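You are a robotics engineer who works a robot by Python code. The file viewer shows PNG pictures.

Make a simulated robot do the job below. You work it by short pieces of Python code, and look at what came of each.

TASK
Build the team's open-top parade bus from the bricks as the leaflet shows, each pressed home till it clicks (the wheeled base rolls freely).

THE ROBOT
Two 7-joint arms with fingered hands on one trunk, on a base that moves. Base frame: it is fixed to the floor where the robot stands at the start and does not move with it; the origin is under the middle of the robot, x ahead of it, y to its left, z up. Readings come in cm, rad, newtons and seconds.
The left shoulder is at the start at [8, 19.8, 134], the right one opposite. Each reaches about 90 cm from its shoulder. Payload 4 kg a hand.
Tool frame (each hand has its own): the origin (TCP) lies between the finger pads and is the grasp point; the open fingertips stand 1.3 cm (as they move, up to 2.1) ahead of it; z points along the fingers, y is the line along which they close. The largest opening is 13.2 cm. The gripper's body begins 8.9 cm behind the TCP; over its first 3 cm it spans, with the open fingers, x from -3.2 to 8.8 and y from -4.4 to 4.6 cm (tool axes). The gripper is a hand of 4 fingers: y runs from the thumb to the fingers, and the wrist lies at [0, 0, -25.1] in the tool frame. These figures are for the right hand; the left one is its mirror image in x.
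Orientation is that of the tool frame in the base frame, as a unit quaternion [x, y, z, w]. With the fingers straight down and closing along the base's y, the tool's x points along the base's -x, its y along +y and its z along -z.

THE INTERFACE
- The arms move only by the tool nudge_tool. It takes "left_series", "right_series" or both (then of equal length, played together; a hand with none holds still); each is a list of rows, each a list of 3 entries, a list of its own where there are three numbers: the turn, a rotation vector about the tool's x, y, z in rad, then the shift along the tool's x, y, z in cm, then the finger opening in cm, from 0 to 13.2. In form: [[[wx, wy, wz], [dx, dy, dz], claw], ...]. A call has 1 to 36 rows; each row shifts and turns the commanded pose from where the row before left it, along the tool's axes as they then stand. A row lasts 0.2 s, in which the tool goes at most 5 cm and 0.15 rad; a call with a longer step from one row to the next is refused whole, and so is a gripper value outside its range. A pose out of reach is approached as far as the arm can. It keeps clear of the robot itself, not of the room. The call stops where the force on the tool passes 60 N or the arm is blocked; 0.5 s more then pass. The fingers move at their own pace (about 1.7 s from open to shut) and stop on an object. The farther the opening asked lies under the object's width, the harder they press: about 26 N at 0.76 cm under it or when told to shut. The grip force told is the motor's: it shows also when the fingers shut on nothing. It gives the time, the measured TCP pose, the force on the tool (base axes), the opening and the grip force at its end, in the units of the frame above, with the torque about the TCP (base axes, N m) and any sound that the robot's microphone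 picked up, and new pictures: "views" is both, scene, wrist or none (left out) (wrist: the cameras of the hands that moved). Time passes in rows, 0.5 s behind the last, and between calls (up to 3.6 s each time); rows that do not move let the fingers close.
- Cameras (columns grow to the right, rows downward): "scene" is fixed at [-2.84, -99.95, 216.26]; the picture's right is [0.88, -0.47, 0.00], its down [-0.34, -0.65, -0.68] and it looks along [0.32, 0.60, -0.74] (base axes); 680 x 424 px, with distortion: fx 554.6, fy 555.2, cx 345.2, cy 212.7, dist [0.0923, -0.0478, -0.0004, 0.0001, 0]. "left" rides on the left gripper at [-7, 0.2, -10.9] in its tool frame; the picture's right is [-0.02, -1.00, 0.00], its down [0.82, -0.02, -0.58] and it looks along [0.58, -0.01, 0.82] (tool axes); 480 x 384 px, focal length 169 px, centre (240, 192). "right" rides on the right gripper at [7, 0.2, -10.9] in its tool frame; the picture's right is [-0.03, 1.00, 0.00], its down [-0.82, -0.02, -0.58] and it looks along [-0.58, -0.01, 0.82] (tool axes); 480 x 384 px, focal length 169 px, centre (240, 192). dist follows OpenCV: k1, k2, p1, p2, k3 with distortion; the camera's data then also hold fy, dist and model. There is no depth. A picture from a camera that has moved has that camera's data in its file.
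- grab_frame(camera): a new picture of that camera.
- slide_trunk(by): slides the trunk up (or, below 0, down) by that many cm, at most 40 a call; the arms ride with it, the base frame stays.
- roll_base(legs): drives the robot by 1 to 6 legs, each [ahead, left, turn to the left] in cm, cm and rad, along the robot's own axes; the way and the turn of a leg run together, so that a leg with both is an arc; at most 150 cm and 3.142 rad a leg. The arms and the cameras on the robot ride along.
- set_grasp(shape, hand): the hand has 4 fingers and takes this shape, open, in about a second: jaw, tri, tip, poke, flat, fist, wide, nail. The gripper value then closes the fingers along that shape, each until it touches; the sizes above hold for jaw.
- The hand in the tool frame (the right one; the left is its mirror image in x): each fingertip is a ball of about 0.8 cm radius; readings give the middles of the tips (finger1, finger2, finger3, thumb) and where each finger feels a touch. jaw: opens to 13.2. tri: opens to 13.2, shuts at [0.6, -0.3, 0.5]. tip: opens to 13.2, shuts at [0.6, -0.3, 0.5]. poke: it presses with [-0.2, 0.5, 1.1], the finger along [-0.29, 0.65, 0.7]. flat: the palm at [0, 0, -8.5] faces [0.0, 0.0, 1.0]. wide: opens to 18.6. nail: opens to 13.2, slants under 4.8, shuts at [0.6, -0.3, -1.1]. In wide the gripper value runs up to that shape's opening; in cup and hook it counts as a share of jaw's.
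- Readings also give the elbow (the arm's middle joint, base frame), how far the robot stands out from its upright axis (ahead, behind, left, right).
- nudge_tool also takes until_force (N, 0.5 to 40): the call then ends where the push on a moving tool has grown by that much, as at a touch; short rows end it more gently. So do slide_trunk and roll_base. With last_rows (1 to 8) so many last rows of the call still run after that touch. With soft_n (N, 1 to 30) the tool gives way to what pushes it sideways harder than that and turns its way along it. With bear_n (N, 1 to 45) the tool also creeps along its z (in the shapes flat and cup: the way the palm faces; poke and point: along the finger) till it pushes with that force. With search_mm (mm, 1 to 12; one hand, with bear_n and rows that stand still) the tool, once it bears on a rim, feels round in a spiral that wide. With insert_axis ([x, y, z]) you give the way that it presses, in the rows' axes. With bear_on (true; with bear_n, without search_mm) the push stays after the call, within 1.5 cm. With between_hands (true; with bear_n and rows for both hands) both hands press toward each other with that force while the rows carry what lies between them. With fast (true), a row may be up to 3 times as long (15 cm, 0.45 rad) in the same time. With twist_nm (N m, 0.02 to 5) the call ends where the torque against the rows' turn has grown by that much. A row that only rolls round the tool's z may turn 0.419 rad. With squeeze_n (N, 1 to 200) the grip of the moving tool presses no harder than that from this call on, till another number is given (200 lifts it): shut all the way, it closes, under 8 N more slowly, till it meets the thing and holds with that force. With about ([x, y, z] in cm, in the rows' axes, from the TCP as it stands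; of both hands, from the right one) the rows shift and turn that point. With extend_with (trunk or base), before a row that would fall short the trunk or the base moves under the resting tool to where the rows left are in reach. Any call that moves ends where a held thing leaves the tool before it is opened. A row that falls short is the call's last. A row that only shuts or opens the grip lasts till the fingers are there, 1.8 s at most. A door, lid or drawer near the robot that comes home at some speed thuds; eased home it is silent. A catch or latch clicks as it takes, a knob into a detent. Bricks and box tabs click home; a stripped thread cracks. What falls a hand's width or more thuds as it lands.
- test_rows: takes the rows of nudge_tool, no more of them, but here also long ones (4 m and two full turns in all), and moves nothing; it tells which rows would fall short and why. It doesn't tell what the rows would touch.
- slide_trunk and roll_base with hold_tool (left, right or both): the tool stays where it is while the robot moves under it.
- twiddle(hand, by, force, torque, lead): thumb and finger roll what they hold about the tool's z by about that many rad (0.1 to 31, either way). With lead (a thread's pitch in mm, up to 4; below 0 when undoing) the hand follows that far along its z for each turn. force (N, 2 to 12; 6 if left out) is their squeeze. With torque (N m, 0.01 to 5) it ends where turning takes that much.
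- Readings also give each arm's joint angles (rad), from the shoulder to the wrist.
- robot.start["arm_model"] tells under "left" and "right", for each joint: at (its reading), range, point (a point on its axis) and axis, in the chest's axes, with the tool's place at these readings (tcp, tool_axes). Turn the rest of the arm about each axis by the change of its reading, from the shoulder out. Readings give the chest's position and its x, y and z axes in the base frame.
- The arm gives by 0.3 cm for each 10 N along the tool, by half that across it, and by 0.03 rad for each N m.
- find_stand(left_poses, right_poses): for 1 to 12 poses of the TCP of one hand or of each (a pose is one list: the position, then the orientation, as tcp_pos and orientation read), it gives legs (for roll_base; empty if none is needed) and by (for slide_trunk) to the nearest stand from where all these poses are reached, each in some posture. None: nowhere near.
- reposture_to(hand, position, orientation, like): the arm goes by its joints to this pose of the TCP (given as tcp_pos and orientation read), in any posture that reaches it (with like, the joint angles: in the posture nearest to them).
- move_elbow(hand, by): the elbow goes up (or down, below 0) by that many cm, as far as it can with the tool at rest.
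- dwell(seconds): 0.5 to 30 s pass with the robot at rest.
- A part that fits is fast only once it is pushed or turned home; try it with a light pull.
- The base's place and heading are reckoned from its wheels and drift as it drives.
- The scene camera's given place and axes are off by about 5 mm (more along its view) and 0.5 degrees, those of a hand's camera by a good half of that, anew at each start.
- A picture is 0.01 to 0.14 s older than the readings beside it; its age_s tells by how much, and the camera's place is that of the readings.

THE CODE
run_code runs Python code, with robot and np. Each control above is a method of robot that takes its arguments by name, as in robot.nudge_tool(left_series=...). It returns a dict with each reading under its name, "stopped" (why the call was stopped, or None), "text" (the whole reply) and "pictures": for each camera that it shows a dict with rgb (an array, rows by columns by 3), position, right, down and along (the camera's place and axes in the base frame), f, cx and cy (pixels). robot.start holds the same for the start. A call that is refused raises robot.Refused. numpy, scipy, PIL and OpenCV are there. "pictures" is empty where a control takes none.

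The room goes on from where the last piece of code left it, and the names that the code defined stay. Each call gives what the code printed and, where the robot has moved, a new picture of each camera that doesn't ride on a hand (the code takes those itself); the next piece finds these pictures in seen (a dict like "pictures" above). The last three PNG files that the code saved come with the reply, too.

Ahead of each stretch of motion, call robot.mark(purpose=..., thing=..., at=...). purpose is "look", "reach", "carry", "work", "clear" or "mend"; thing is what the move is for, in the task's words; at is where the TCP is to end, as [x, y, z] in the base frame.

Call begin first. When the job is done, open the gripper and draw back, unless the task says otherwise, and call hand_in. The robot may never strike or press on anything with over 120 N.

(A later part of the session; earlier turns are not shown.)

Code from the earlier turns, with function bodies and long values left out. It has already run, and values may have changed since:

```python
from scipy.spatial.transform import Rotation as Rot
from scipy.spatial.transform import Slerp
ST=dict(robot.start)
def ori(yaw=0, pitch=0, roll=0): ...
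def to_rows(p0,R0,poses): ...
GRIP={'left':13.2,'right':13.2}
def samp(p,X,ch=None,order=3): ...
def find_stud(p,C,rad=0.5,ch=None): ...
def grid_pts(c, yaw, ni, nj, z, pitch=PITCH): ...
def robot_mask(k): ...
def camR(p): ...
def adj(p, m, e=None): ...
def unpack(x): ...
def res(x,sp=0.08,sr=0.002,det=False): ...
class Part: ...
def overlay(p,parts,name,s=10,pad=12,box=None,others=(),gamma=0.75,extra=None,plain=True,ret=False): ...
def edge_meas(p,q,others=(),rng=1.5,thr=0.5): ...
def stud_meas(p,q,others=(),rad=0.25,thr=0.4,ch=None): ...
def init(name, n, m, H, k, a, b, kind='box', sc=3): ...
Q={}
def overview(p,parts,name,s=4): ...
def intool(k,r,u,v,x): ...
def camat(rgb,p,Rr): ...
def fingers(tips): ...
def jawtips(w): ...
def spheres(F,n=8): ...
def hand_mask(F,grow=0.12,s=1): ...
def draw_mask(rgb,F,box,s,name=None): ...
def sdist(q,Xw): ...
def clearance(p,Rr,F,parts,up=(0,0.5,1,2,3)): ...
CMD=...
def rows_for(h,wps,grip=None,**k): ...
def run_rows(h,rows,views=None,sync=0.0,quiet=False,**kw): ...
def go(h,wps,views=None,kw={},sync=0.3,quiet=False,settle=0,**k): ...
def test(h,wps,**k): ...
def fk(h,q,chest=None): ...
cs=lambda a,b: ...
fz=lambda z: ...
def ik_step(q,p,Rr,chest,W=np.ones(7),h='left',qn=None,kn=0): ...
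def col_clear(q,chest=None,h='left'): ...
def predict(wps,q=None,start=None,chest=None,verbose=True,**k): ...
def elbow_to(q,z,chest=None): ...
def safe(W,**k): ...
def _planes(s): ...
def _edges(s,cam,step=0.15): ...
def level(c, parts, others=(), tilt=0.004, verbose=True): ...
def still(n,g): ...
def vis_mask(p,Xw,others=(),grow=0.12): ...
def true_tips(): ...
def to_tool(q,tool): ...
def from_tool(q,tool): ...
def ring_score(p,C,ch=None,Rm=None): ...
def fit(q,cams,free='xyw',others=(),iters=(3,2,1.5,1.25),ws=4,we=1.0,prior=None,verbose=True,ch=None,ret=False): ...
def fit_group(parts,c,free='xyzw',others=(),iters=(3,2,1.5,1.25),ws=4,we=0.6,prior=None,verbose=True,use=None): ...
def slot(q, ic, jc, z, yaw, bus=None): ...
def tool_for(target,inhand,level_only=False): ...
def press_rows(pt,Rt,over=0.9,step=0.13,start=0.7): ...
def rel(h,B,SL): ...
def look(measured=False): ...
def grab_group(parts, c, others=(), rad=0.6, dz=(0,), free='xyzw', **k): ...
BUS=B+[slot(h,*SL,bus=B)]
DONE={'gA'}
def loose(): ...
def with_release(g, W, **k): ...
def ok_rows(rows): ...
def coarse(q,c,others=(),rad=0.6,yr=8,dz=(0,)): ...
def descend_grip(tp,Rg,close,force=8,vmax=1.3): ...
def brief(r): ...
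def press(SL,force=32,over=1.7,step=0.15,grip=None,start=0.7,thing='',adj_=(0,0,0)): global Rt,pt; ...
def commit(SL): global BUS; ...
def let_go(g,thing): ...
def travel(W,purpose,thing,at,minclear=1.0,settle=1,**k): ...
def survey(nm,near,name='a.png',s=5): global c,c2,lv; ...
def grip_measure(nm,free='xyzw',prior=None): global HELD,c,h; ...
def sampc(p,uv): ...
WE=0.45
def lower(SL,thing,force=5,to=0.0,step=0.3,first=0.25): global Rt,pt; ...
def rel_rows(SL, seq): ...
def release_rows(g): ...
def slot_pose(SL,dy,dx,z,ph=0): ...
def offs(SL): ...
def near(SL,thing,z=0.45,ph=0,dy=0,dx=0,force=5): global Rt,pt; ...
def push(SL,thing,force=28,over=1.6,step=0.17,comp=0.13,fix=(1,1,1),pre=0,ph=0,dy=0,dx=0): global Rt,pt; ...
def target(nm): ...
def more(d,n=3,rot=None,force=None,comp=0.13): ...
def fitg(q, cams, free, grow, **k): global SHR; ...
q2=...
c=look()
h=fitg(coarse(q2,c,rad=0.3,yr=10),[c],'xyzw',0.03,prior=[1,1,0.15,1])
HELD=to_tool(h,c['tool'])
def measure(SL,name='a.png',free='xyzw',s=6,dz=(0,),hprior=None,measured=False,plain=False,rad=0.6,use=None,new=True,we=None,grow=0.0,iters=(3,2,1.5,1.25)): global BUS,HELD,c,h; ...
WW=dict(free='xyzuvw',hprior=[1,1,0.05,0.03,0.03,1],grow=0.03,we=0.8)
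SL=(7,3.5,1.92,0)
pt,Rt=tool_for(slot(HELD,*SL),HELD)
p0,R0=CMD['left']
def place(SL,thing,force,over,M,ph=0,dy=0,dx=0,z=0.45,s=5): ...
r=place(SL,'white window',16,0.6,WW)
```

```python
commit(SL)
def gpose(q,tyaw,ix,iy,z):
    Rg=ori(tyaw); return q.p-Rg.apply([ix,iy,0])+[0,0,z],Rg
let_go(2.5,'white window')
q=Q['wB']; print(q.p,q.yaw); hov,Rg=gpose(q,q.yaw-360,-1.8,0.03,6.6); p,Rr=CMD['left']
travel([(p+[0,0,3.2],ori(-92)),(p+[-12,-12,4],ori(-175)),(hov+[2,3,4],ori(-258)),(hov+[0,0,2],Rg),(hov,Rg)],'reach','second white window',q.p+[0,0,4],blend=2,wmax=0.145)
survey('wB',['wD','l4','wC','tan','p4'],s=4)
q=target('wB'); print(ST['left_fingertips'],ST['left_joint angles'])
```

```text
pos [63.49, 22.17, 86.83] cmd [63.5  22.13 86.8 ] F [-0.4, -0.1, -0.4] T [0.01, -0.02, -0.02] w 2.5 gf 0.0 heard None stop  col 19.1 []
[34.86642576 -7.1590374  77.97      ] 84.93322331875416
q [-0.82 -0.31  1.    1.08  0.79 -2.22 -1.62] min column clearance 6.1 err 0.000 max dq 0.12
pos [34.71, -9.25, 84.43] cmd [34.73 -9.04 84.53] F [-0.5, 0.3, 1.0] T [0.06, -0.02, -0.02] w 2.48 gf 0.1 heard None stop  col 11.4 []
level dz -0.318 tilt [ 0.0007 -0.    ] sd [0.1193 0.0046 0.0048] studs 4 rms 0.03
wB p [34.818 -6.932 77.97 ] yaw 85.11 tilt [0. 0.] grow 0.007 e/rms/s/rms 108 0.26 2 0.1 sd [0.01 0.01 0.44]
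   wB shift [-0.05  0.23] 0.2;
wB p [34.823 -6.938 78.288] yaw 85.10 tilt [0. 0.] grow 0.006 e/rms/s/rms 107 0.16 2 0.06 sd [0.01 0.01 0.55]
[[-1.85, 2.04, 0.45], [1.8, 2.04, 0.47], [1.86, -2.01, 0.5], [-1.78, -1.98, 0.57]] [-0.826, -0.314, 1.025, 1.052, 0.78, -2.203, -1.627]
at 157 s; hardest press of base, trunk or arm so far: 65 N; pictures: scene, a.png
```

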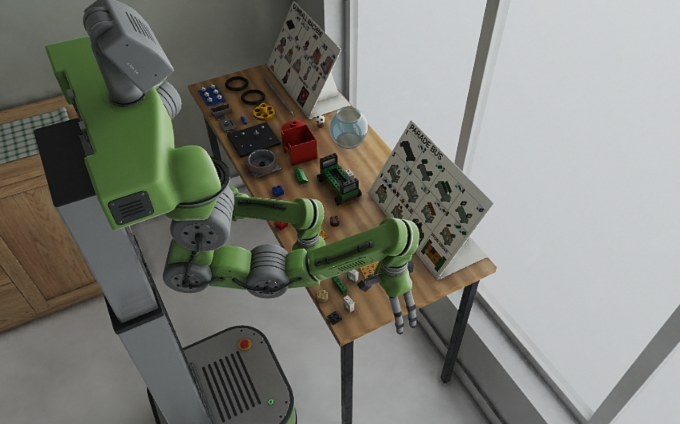

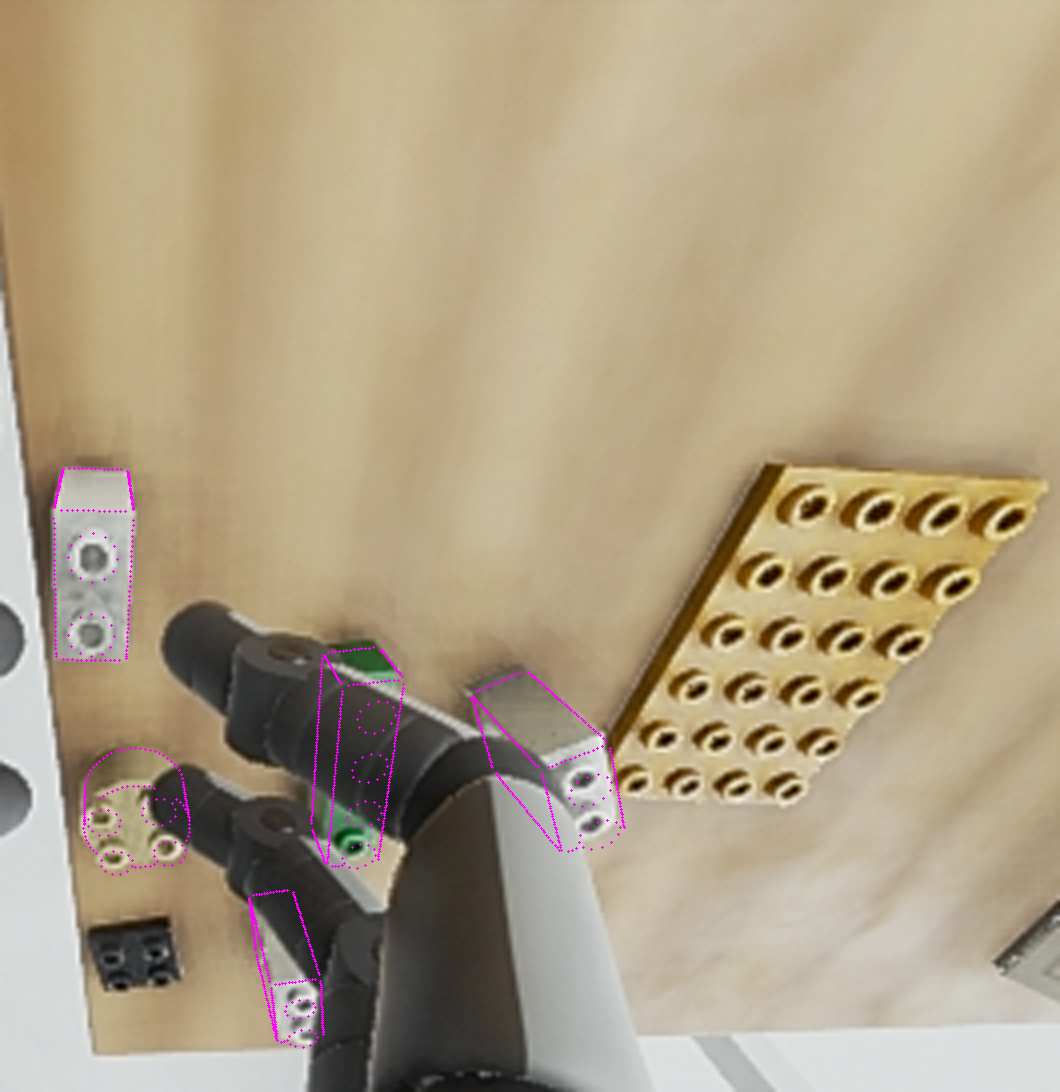

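```python
lv=level(c,[coarse(Q[k],c,rad=0.5,yr=2) for k in ['wB','p6']],others=loose()); q=target('wB')
def pinch(nm,q,tyaw,ix=-1.8,z=3.55+0.42,close=0.3,grow=0.03,via=None,chk=0.15):
    global c,h,HELD
    tp,Rg=gpose(q,tyaw,ix,0.03,z); p0=CMD['left'][0]
    r=go('left',[(tp+[0,0,(p0[2]-tp[2])*0.55],Rg),(tp,Rg)],vmax=1.2,sync=0,kw=dict(until_force=5),quiet=True)
    if r['stopped']: brief(r); raise RuntimeError('touched')
    c=look(); q2=fit(coarse(q,c,rad=0.3,yr=4),[c],'xyw',verbose=False); t=to_tool(q2,c['tool']).p; print('   before closing',t.round(2),'%.1f'%(q2.yaw-q.yaw))
    sh=[0,float(np.clip(t[1]-0.03,-0.25,0.25)) if abs(t[1]-0.03)>0.1 else 0,0]
    rows=([[[0,0,0],sh,GRIP['left']]] if sh[1] else [])+still(1,close)
    r=run_rows('left',rows,quiet=True); brief(r)
    c=look(); h=fitg(coarse(q2,c,rad=0.3,yr=6),[c],'xyzw',grow,prior=[1,1,0.15,1]); HELD=to_tool(h,c['tool']); print('   in hand',HELD.p.round(2)); DONE.add(nm)
    overlay(c,[h],'b.png',s=7)
assert abs(lv[0]+0.1)<0.15
pinch('wB',q,q.yaw-360)
SL=(3,3.5,1.92,0); pt,Rt=tool_for(slot(HELD,*SL),HELD); p0,R0=CMD['left']; print(pt,Rt.as_euler('zyx',degrees=True),clearance(pt,Rt,fingers(jawtips(2.4)),BUS))
assert 1.4<ST['left_gripper_width']<1.9 and abs(HELD.p[0]+1.8)<0.3
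travel([(p0+[0,0,6],R0),(pt+[-8,-6,6],Rt),(pt+[0,0,5.2],Rt),(pt+[0,0,1.15],Rt)],'carry','second white window',pt,vmax=3.4,blend=2)
measure(SL,plain=True,s=5,**WW)
```

```text
level dz -0.109 tilt [0.001  0.0007] sd [0.0498 0.0016 0.0019] studs 23 rms 0.08
wB p [34.814 -7.015 78.079] yaw 85.19 tilt [0. 0.] grow 0.020 e/rms/s/rms 107 0.15 2 0.13 sd [0.01 0.02 0.53]
   before closing [-1.77  0.13  3.97] -0.2
pos [34.59, -8.91, 82.0] cmd [34.59 -8.8  82.05] F [0.0, 0.7, -0.3] T [-0.01, 0.0, 0.01] w 1.18 gf 25.9 heard None stop  col 11.3 []
   touch [[-1.8, 0.64, 0.44], None, None, [-1.79, -0.79, 0.41]]
wB p [34.745 -7.081 78.086] yaw 84.65 tilt [0. 0.] grow -0.002 e/rms/s/rms 86 0.27 2 0.11 sd [0.01 0.04 0.08 0.42]
   in hand [-1.73 -0.01  3.96]
[63.54317624 24.98459093 87.10342691] [ 87.75289997   0.         180.        ] {'wA': 0.92, 'kA': 2.34, 'l6A': 2.53, 'gA': 2.71}
Traceback (most recent call last):
  File "code74", line 17, in <module>
    assert 1.4<ST['left_gripper_width']<1.9 and abs(HELD.p[0]+1.8)<0.3
           ^^^^^^^^^^^^^^^^^^^^^^^^^^^^^^^^^^^^^^^^^^^^^^^^^^^^^^^^^^^
AssertionError
at 159 s; hardest press of base, trunk or arm so far: 65 N; pictures: scene, b.png
```

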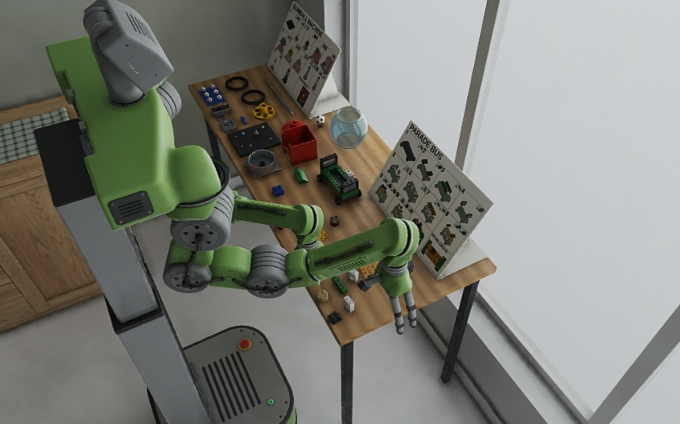

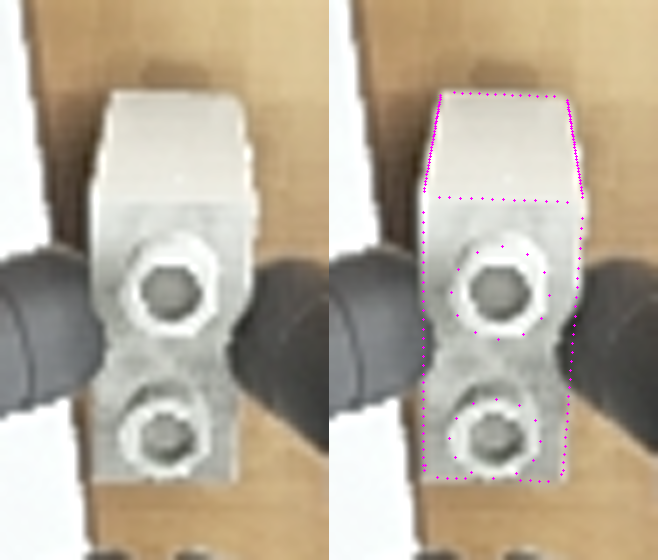

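```python
travel([(p0+[0,0,6],R0),(pt+[-8,-6,6],Rt),(pt+[0,0,5.2],Rt),(pt+[0,0,1.15],Rt)],'carry','second white window',pt,vmax=3.4,blend=2)
measure(SL,name='b.png',s=4,**WW); d,a=offs(SL)
if np.abs(d[:2]).max()<0.45 and np.abs(a).max()<4: r=place(SL,'second white window',16,0.62,WW)
```

```text
q [ 0.09  0.57  0.45  0.66  0.7  -2.07 -2.5 ] min column clearance 6.1 err 0.000 max dq 0.15
pos [63.53, 25.21, 88.18] cmd [63.54 25.05 88.23] F [0.0, -0.2, -0.5] T [-0.01, -0.04, 0.01] w 1.17 gf 26.2 heard None stop  col 19.5 []
   touch [[-1.85, 0.65, 0.34], None, None, [-1.72, -0.9, 0.46]]
wB p [63.503 26.763 84.296] yaw 92.03 tilt [-0.31  0.22] grow 0.002 e/rms/s/rms 85 0.18 2 0.1 sd [0.03 0.04 0.07 0.42 0.39 0.57]
   in hand [-1.71 -0.03  3.93] moved [ 0.02 -0.02 -0.03]
BUS p [61.045 23.23  80.295] yaw 91.55 tilt [0. 0.] e/rms/s/rms 325 0.35 13 0.26 sd [0.01 0.01 0.02 0.06]
off slot (base axes)  [0.145 0.269 1.121] rot [-0.22 -0.31  0.48]
pos [63.54, 24.76, 87.49] cmd [63.4  24.77 87.55] F [1.1, 0.3, 1.0] T [0.03, 0.02, -0.02] w 1.17 gf 26.2 heard None stop  col 19.5 []
   touch [[-1.77, 0.71, 0.42], None, None, [-1.87, -0.8, 0.35]]
wB p [63.375 26.495 83.632] yaw 91.87 tilt [-0.31 -0.05] grow 0.000 e/rms/s/rms 86 0.16 2 0.12 sd [0.03 0.03 0.05 0.38 0.38 0.58]
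   in hand [-1.71 -0.05  3.93] moved [-0.   -0.02 -0.01]
BUS p [60.945 23.377 80.165] yaw 91.78 tilt [0. 0.] e/rms/s/rms 321 0.45 13 0.34 sd [0.01 0.01 0.02 0.07]
off slot (base axes)  [ 0.13  -0.155  0.587] rot [ 0.05 -0.31  0.1 ]
seat z 86.97 10 rows 
pos [63.35, 25.06, 87.12] cmd [63.19 24.92 86.35] F [-0.1, -0.4, 12.4] T [0.23, 0.04, 0.01] w 1.2 gf 25.5 heard None stop  col 19.7 []
   touch [[-1.81, 0.71, 0.41], None, None, [-1.78, -0.83, 0.4]]
wB p [63.174 26.673 83.308] yaw 91.02 tilt [2.22 1.25] grow 0.010 e/rms/s/rms 94 0.18 2 0.16 sd [0.03 0.05 0.11 0.44 0.52 0.52]
   in hand [-1.58  0.1   3.83] moved [ 0.13  0.15 -0.1 ]
BUS p [60.968 23.332 80.172] yaw 91.44 tilt [0. 0.] e/rms/s/rms 330 0.41 13 0.33 sd [0.01 0.01 0.02 0.07]
off slot (base axes)  [-0.113  0.081  0.256] rot [-1.26  2.22 -0.44]
at 167 s; hardest press of base, trunk or arm so far: 65 N; pictures: scene, b.png, a.png
```

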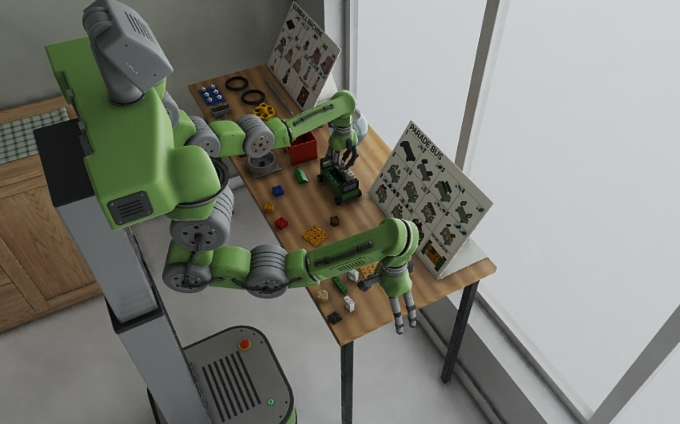

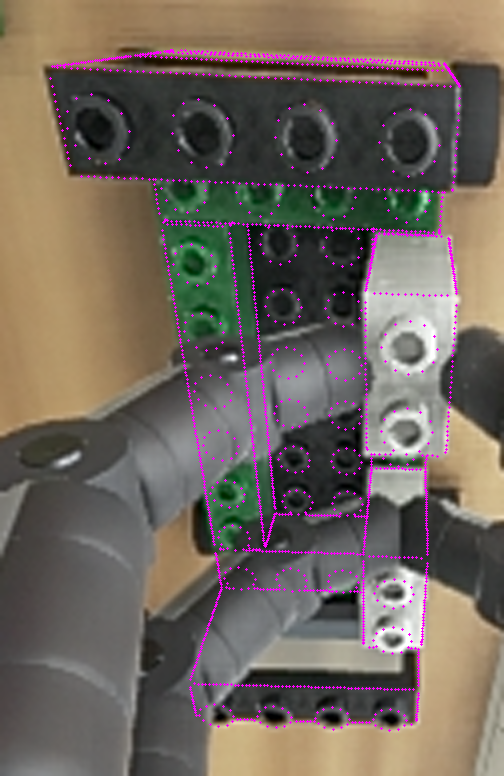

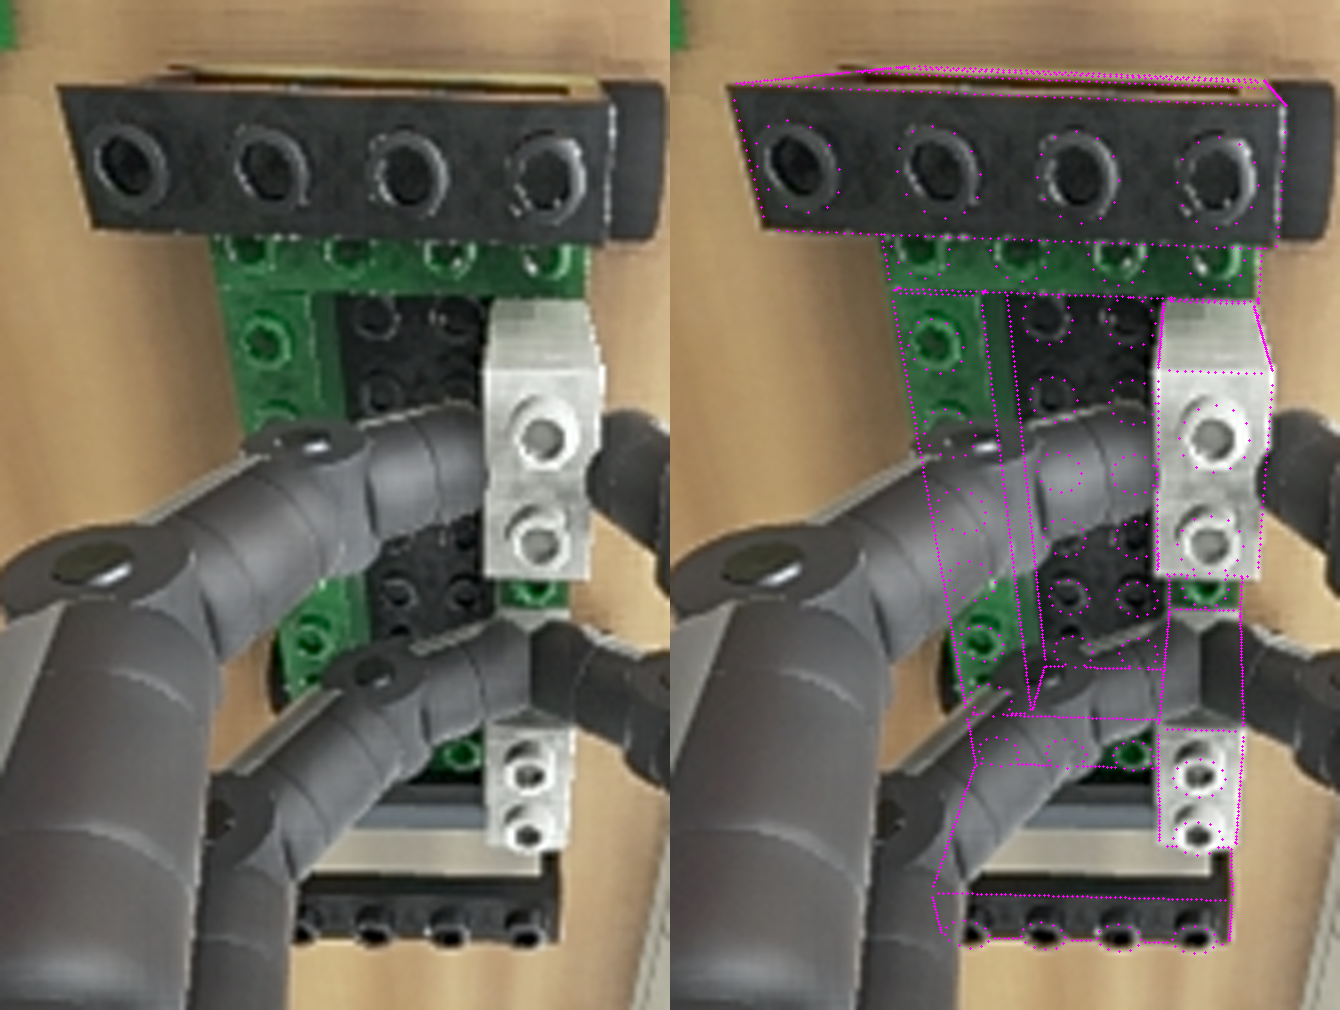

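```python
r=more(0.3,3)
measure(SL,measured=True,plain=True,s=5,**WW)
```

```text
pos [63.34, 25.01, 87.09] cmd [63.15 24.91 86.05] F [-1.0, -0.2, 15.1] T [0.28, 0.03, 0.02] w 1.21 gf 25.9 heard None stop  col 19.7 []
   touch [[-1.84, 0.75, 0.32], None, None, [-1.79, -0.81, 0.4]]
wB p [63.166 26.633 83.339] yaw 90.96 tilt [2.21 1.26] grow 0.009 e/rms/s/rms 95 0.19 2 0.22 sd [0.03 0.04 0.08 0.36 0.44 0.5 ]
   in hand [-1.59  0.1   3.77] moved [-0.01  0.   -0.06]
BUS p [60.972 23.278 80.183] yaw 91.52 tilt [0. 0.] e/rms/s/rms 329 0.42 12 0.28 sd [0.01 0.01 0.01 0.06]
off slot (base axes)  [-0.121  0.093  0.276] rot [-1.27  2.2  -0.58]
at 168 s; hardest press of base, trunk or arm so far: 65 N; pictures: scene, a.png
```

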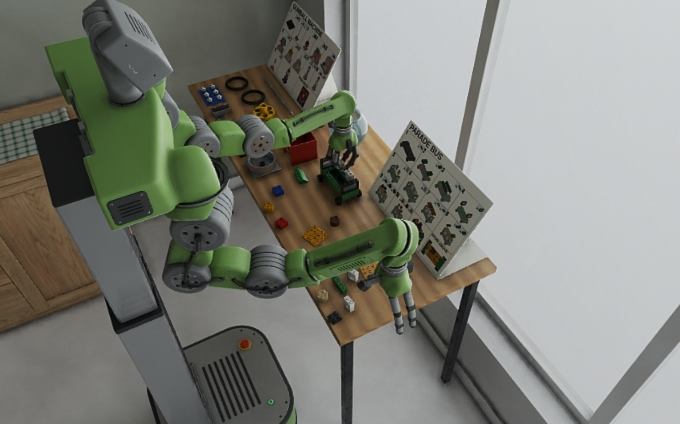

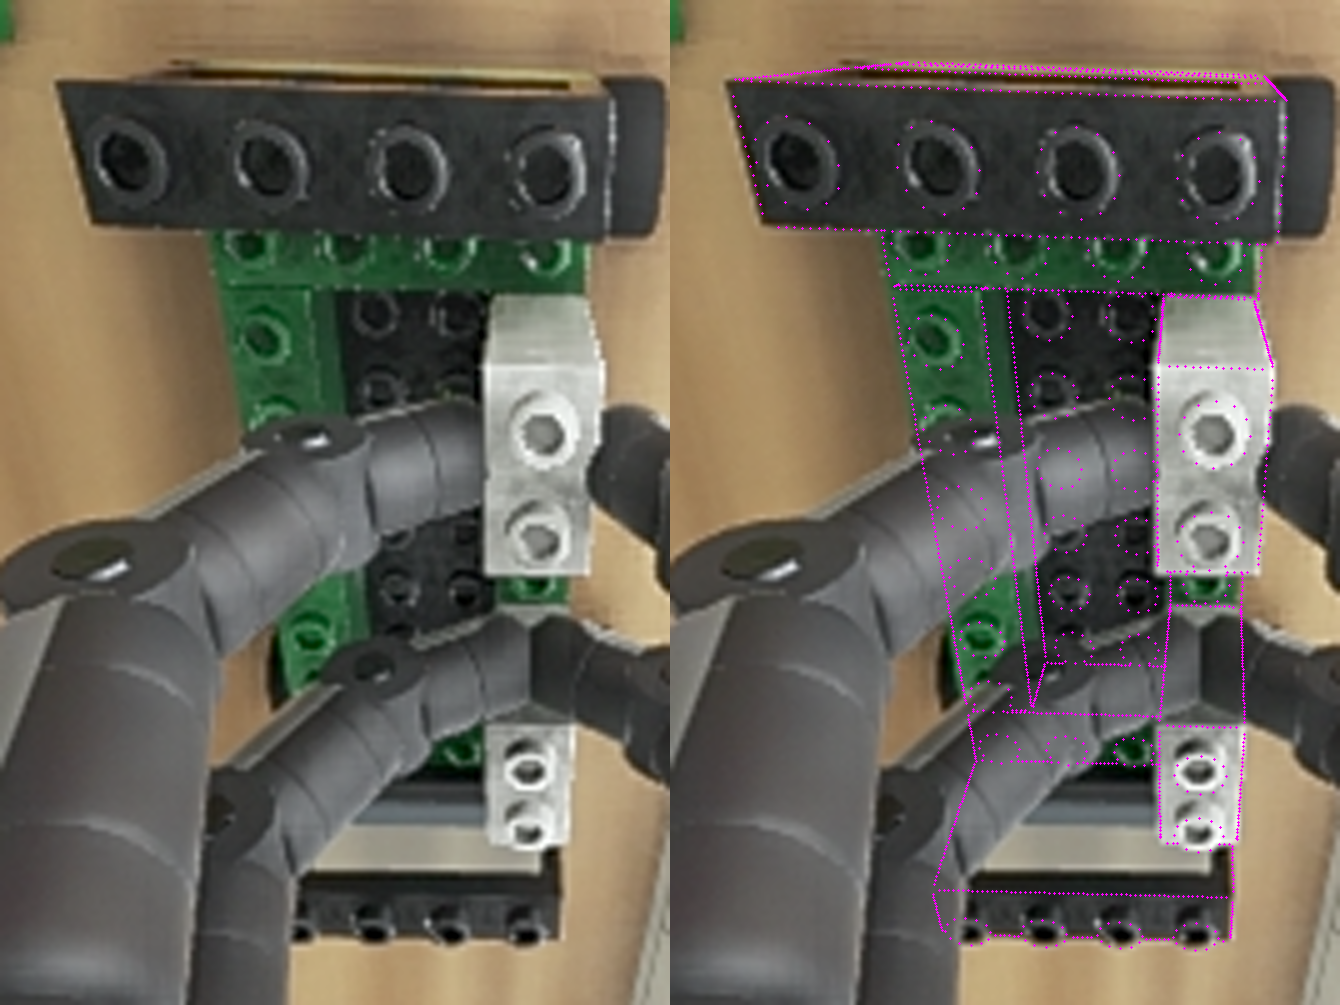

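```python
robot.mark(purpose='mend',thing='second white window',at=list(pt))
p0,R0=CMD['left']
poses=[(p0+np.array(d),R0,GRIP['left']) for d in [(0,0,0.3),(-0.03,-0.02,0.55),(-0.08,-0.05,0.6),(-0.12,-0.07,0.6),(-0.12,-0.07,0.6)]]
r=run_rows('left',to_rows(p0,R0,poses),quiet=True); brief(r)
measure(SL,measured=True,plain=True,s=5,**WW)
```

```text
pos [63.16, 24.88, 87.2] cmd [63.03 24.84 86.65] F [1.5, 0.0, 8.7] T [0.16, -0.13, -0.04] w 1.21 gf 25.9 heard None stop  col 19.4 []
   touch [[-1.8, 0.69, 0.33], None, None, [-1.82, -0.78, 0.37]]
wB p [63.171 26.542 83.453] yaw 91.27 tilt [-0.65  1.31] grow -0.002 e/rms/s/rms 93 0.18 2 0.23 sd [0.03 0.03 0.06 0.41 0.4  0.56]
   in hand [-1.64 -0.09  3.76] moved [-0.05 -0.19 -0.01]
BUS p [60.963 23.157 80.193] yaw 91.67 tilt [0. 0.] e/rms/s/rms 326 0.44 14 0.32 sd [0.01 0.01 0.02 0.09]
off slot (base axes)  [-0.097  0.117  0.38 ] rot [-1.31 -0.66 -0.39]
at 169 s; hardest press of base, trunk or arm so far: 65 N; pictures: scene, a.png
```

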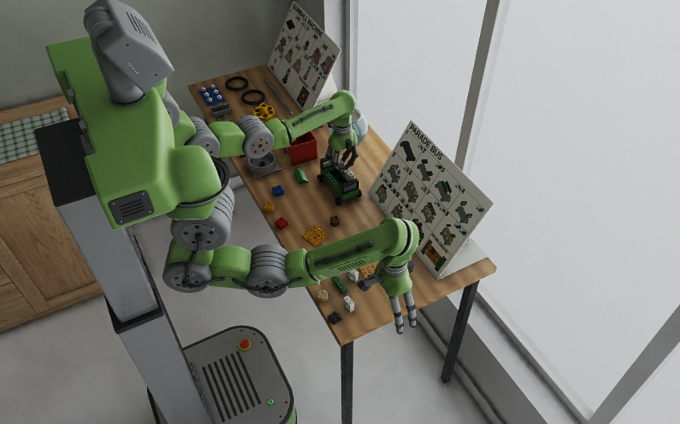

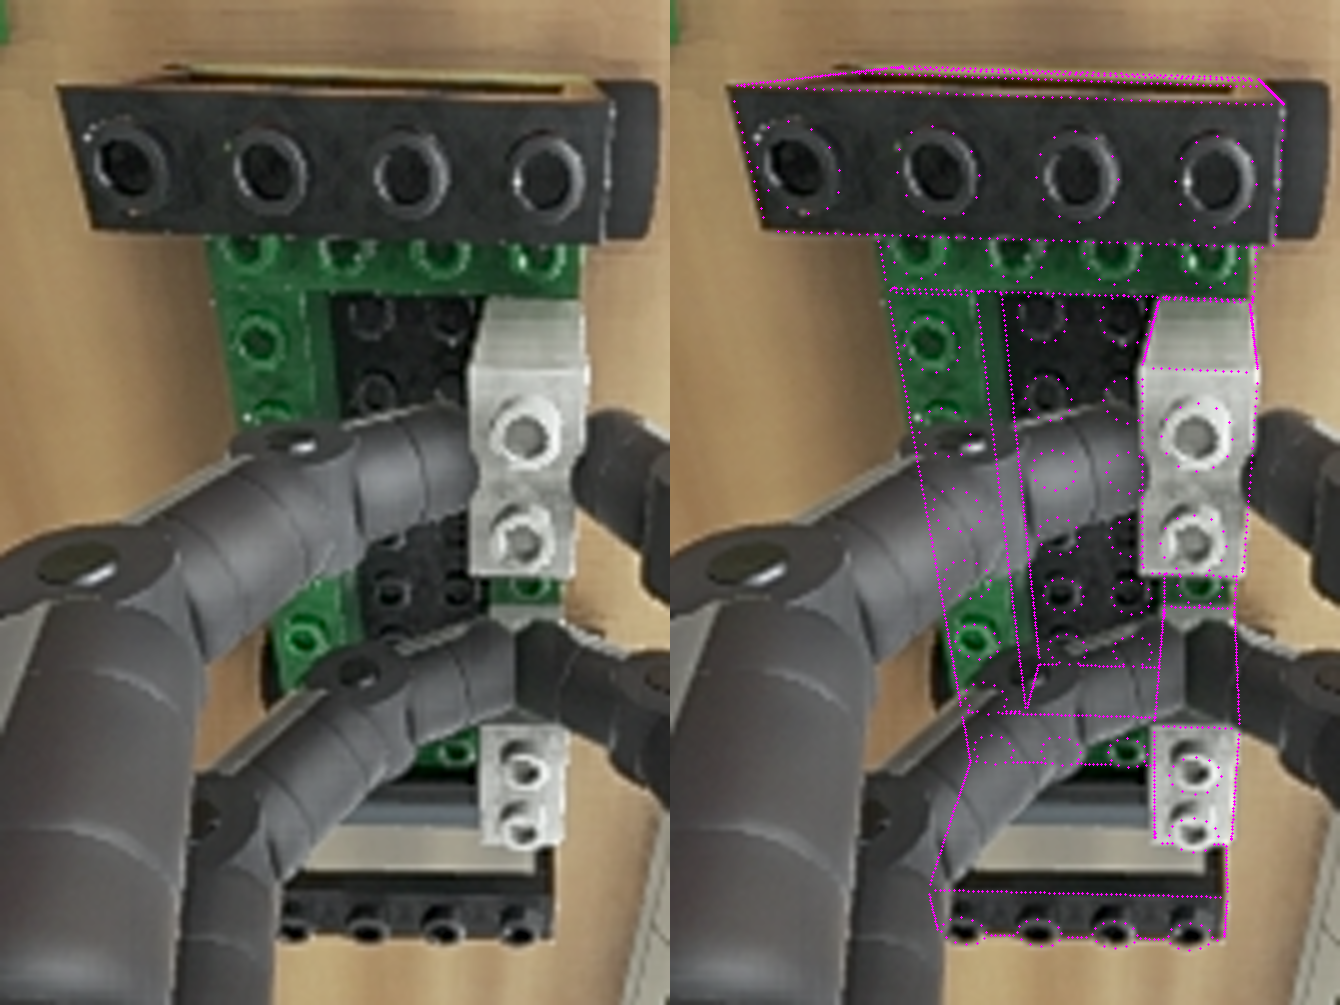

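```python
p0,R0=CMD['left']
poses=[(p0+np.array(d),R0,GRIP['left']) for d in [(0.05,0,0.4),(0.09,0,0.7),(0.1,0,0.8)]]
r=run_rows('left',to_rows(p0,R0,poses),quiet=True); brief(r)
measure(SL,name=None,**WW)
def trim(SL,M,z=0.55,gain=0.65,tol=0.06,tries=3,ph=0,dy=0,dx=0,atol=1.2):
    # tiny corrections just over the studs until the offset is small
    for i in range(tries+1):
        pt,Rt=slot_pose(SL,dy,dx,z,ph); p0,R0=CMD['left']; t=from_tool(HELD,(pt,Rt)); cur=from_tool(HELD,(p0,R0))
        e=t.p-cur.p; a=(t.R*cur.R.inv()).as_rotvec()
        if np.abs(e[:2]).max()<tol and np.degrees(np.abs(a)).max()<atol: return True
        if i==tries: return np.abs(e[:2]).max()<tol*1.5
        e[:2]=np.where(np.abs(e[:2])>tol*0.7,e[:2]*np.where(np.abs(e[:2])>0.3,0.85,gain),0); a=np.where(np.degrees(np.abs(a))>0.6,a*0.8,0)
        t.p=cur.p+e; t.R=Rot.from_rotvec(a)*cur.R; p1,R1=tool_for(t,HELD); sl=Slerp([0,1],Rot.concatenate([R0,R1]))
        r=run_rows('left',to_rows(p0,R0,[(p0+(p1-p0)*s_,sl(s_),GRIP['left']) for s_ in (0.5,1)]),quiet=True); print('  trim',e.round(2),np.degrees(a).round(1),'F',r['left_contact_force'])
        measure(SL,name=None,**M)
ok=trim(SL,WW); print(ok); overlay(c,BUS+[h],'a.png',s=5)
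```

```text
pos [63.19, 24.96, 87.42] cmd [63.13 24.84 87.45] F [0.1, 0.3, -0.4] T [0.03, -0.03, 0.01] w 1.19 gf 25.9 heard None stop  col 19.4 []
   touch [[-1.87, 0.72, 0.44], None, None, [-1.82, -0.75, 0.4]]
wB p [63.022 26.567 83.652] yaw 91.20 tilt [1.23 0.54] grow -0.004 e/rms/s/rms 91 0.19 2 0.25 sd [0.03 0.04 0.1  0.35 0.47 0.59]
   in hand [-1.71  0.02  3.8 ] moved [-0.07  0.11  0.05]
BUS p [60.953 23.113 80.299] yaw 91.57 tilt [0. 0.] e/rms/s/rms 327 0.37 14 0.29 sd [0.01 0.01 0.02 0.05]
off slot (base axes)  [-0.243  0.189  0.473] rot [-0.55  1.22 -0.37]
  trim [ 0.16 -0.12  0.08] [ 0. -1.  0.] F [-0.5, 0.1, -1.1]
wB p [63.174 26.435 83.696] yaw 91.02 tilt [0.3  0.47] grow -0.003 e/rms/s/rms 89 0.2 2 0.27 sd [0.03 0.04 0.08 0.36 0.46 0.59]
   in hand [-1.71  0.02  3.83] moved [0.01 0.01 0.03]
BUS p [60.991 23.125 80.151] yaw 91.51 tilt [0. 0.] e/rms/s/rms 314 0.45 15 0.31 sd [0.01 0.01 0.02 0.06]
off slot (base axes)  [-0.133  0.049  0.665] rot [-0.47  0.3  -0.49]
  trim [ 0.09 -0.03 -0.12] [0. 0. 0.] F [0.5, -0.5, 0.0]
wB p [63.26  26.39  83.552] yaw 91.00 tilt [0.3  0.48] grow -0.002 e/rms/s/rms 88 0.19 2 0.25 sd [0.03 0.04 0.08 0.36 0.42 0.57]
   in hand [-1.69  0.02  3.86] moved [0.01 0.   0.03]
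BUS p [61.067 23.156 80.191] yaw 91.42 tilt [0. 0.] e/rms/s/rms 314 0.42 14 0.32 sd [0.01 0.01 0.01 0.08]
off slot (base axes)  [-0.126 -0.024  0.481] rot [-0.49  0.3  -0.42]
  trim [0.08 0.   0.07] [0. 0. 0.] F [0.3, 0.0, -0.3]
wB p [63.342 26.385 83.592] yaw 91.10 tilt [0.32 0.4 ] grow 0.000 e/rms/s/rms 87 0.2 2 0.22 sd [0.03 0.04 0.08 0.37 0.41 0.58]
   in hand [-1.69  0.02  3.89] moved [0.   0.   0.03]
BUS p [61.112 23.11  80.216] yaw 91.56 tilt [0. 0.] e/rms/s/rms 321 0.47 14 0.29 sd [0.01 0.01 0.02 0.07]
off slot (base axes)  [-0.082  0.011  0.496] rot [-0.4   0.31 -0.46]
True
at 172 s; hardest press of base, trunk or arm so far: 65 N; pictures: scene, a.png
```

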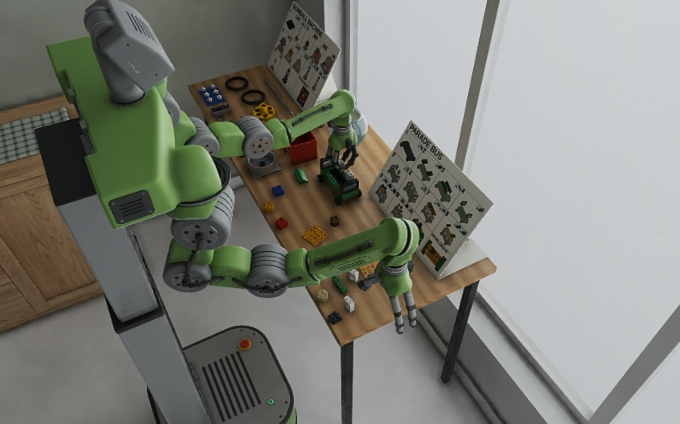

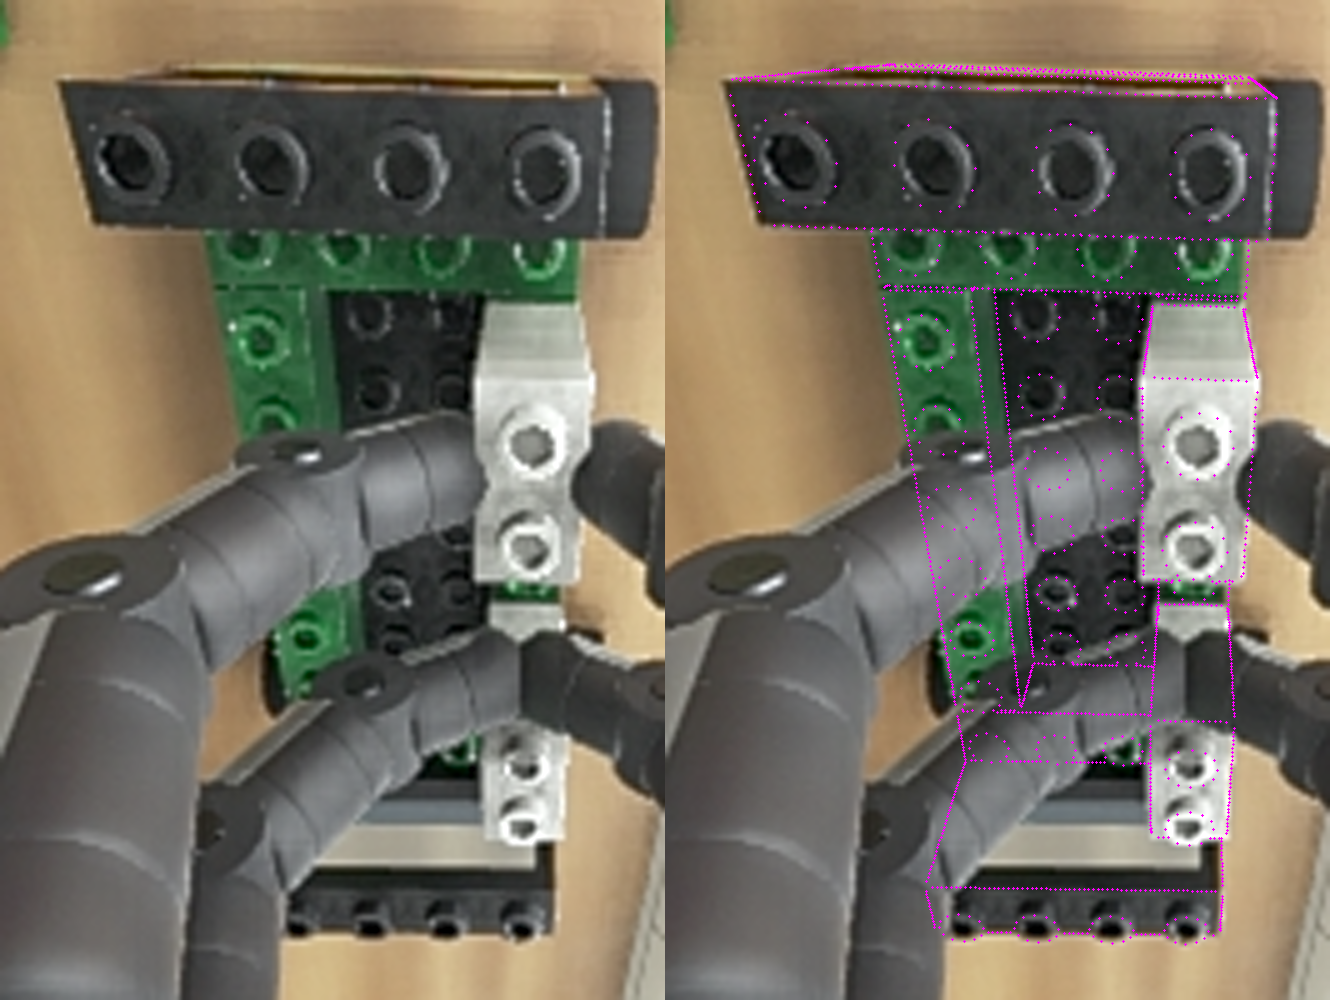

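```python
def straight(SL,thing,force,over,step=0.14,comp=0.1,d0=(0,0)):
    global pt,Rt
    ps,_=slot_pose(SL,0,0,0); p0,R0=CMD['left']; pt=np.array([p0[0]+d0[0],p0[1]+d0[1],ps[2]]); Rt=R0
    robot.mark(purpose='work',thing=thing,at=list(pt))
    z=p0[2]-pt[2]; rad=(pt-[8,19.8,0])*[1,1,0]; rad/=np.linalg.norm(rad)
    poses=[(pt+[0,0,zz]-rad*comp*max(0,0.1-zz),R0,GRIP['left']) for zz in np.linspace(z,-over,int(np.ceil((z+over)/step))+1)[1:]]
    r=run_rows('left',to_rows(p0,R0,poses),until_force=force,quiet=True); print('seat z %.2f'%pt[2]); brief(r); return r
r=straight(SL,'second white window',16,0.62,d0=(0.03,0))
measure(SL,measured=True,plain=True,s=5,**WW)
```

```text
seat z 86.97
pos [63.5, 24.75, 87.05] cmd [63.35 24.68 86.35] F [1.1, 0.7, 14.3] T [0.27, 0.09, -0.01] w 1.21 gf 26.2 heard None stop  col 19.5 []
   touch [[-1.85, 0.73, 0.39], None, None, [-1.78, -0.95, 0.33]]
wB p [63.28  26.356 83.236] yaw 91.48 tilt [3.58 1.1 ] grow 0.013 e/rms/s/rms 112 0.2 2 0.19 sd [0.02 0.04 0.08 0.37 0.38 0.4 ]
   in hand [-1.58  0.2   3.83] moved [ 0.11  0.18 -0.07]
BUS p [60.933 23.187 80.181] yaw 91.62 tilt [0. 0.] e/rms/s/rms 324 0.42 13 0.29 sd [0.01 0.01 0.02 0.07]
off slot (base axes)  [ 0.038 -0.097  0.176] rot [-1.11  3.58 -0.17]
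at 174 s; hardest press of base, trunk or arm so far: 65 N; pictures: scene, a.png
```

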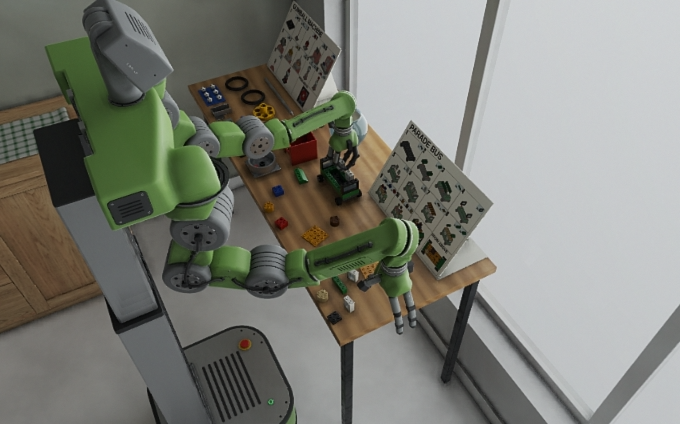

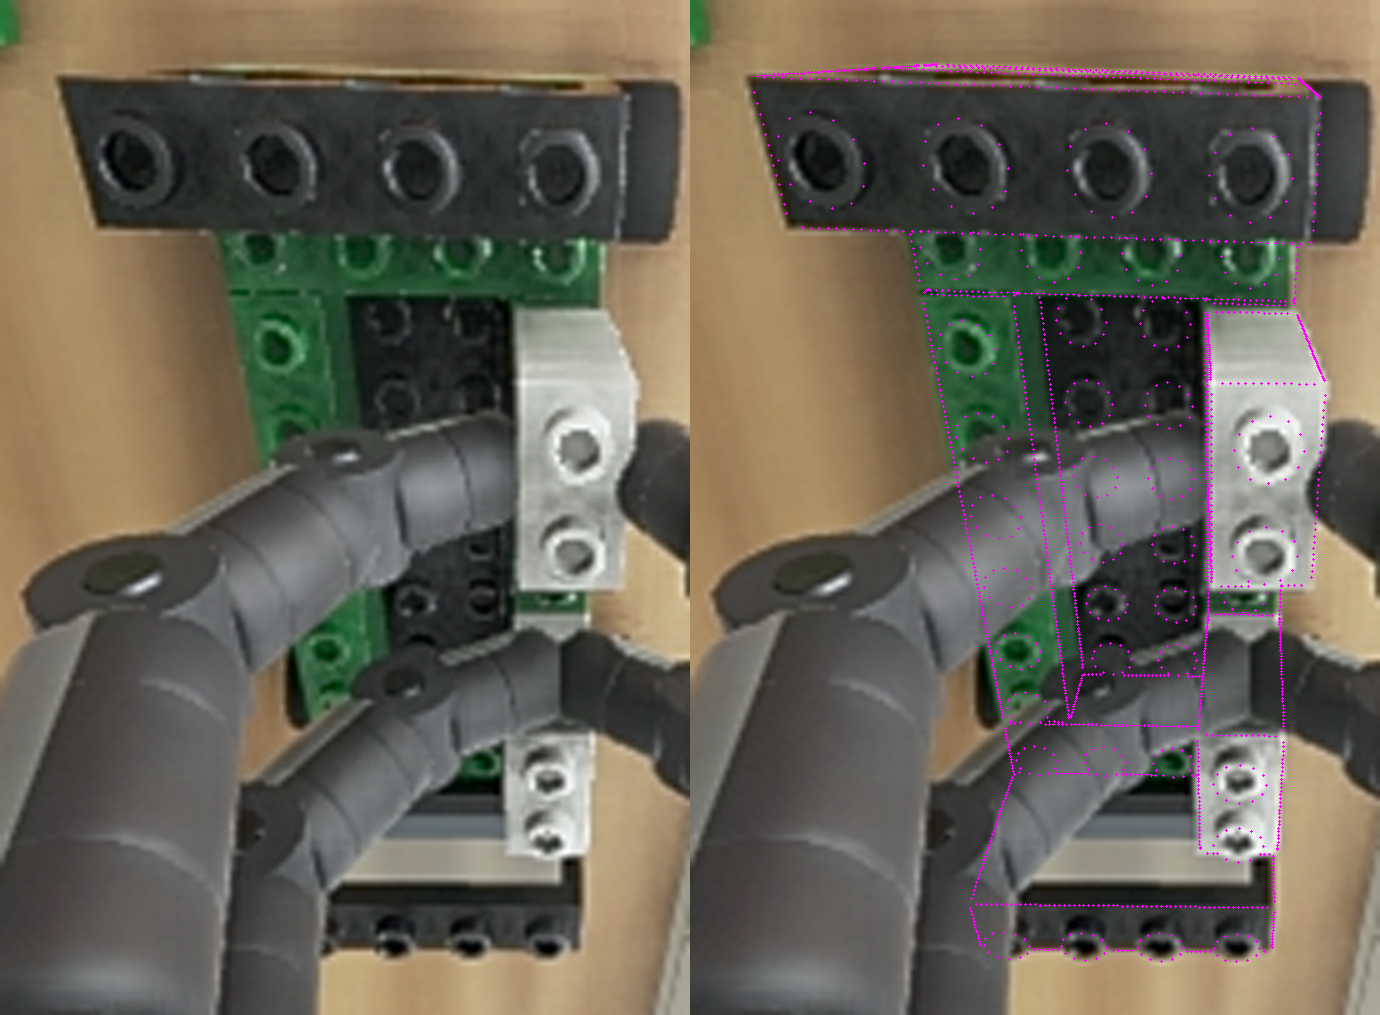

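```python
p0,R0=CMD['left']
poses=[(p0+np.array(d),R0,GRIP['left']) for d in [(-0.06,0,0.02),(-0.12,0,0.04),(-0.18,0,0.06),(-0.22,0,0.07),(-0.22,0,0.07)]]
r=run_rows('left',to_rows(p0,R0,poses),quiet=True); brief(r)
measure(SL,measured=True,plain=True,s=5,**WW)
```

```text
pos [63.4, 24.63, 86.77] cmd [63.13 24.68 86.42] F [0.5, 0.2, 6.7] T [0.14, -0.04, -0.04] w 1.19 gf 26.0 heard click stop  col 19.3 []
   touch [[-1.81, 0.75, 0.39], None, None, [-1.79, -0.8, 0.43]]
wB p [63.277 26.277 83.005] yaw 91.29 tilt [1.23 0.99] grow 0.008 e/rms/s/rms 93 0.2 2 0.11 sd [0.03 0.04 0.09 0.44 0.45 0.49]
   in hand [-1.62  0.1   3.78] moved [-0.04 -0.1  -0.05]
BUS p [61.054 23.04  80.237] yaw 91.60 tilt [0. 0.] e/rms/s/rms 321 0.38 12 0.28 sd [0.01 0.01 0.02 0.06]
off slot (base axes)  [-0.087 -0.028 -0.112] rot [-0.99  1.22 -0.31]
at 175 s; hardest press of base, trunk or arm so far: 65 N; pictures: scene, a.png
```

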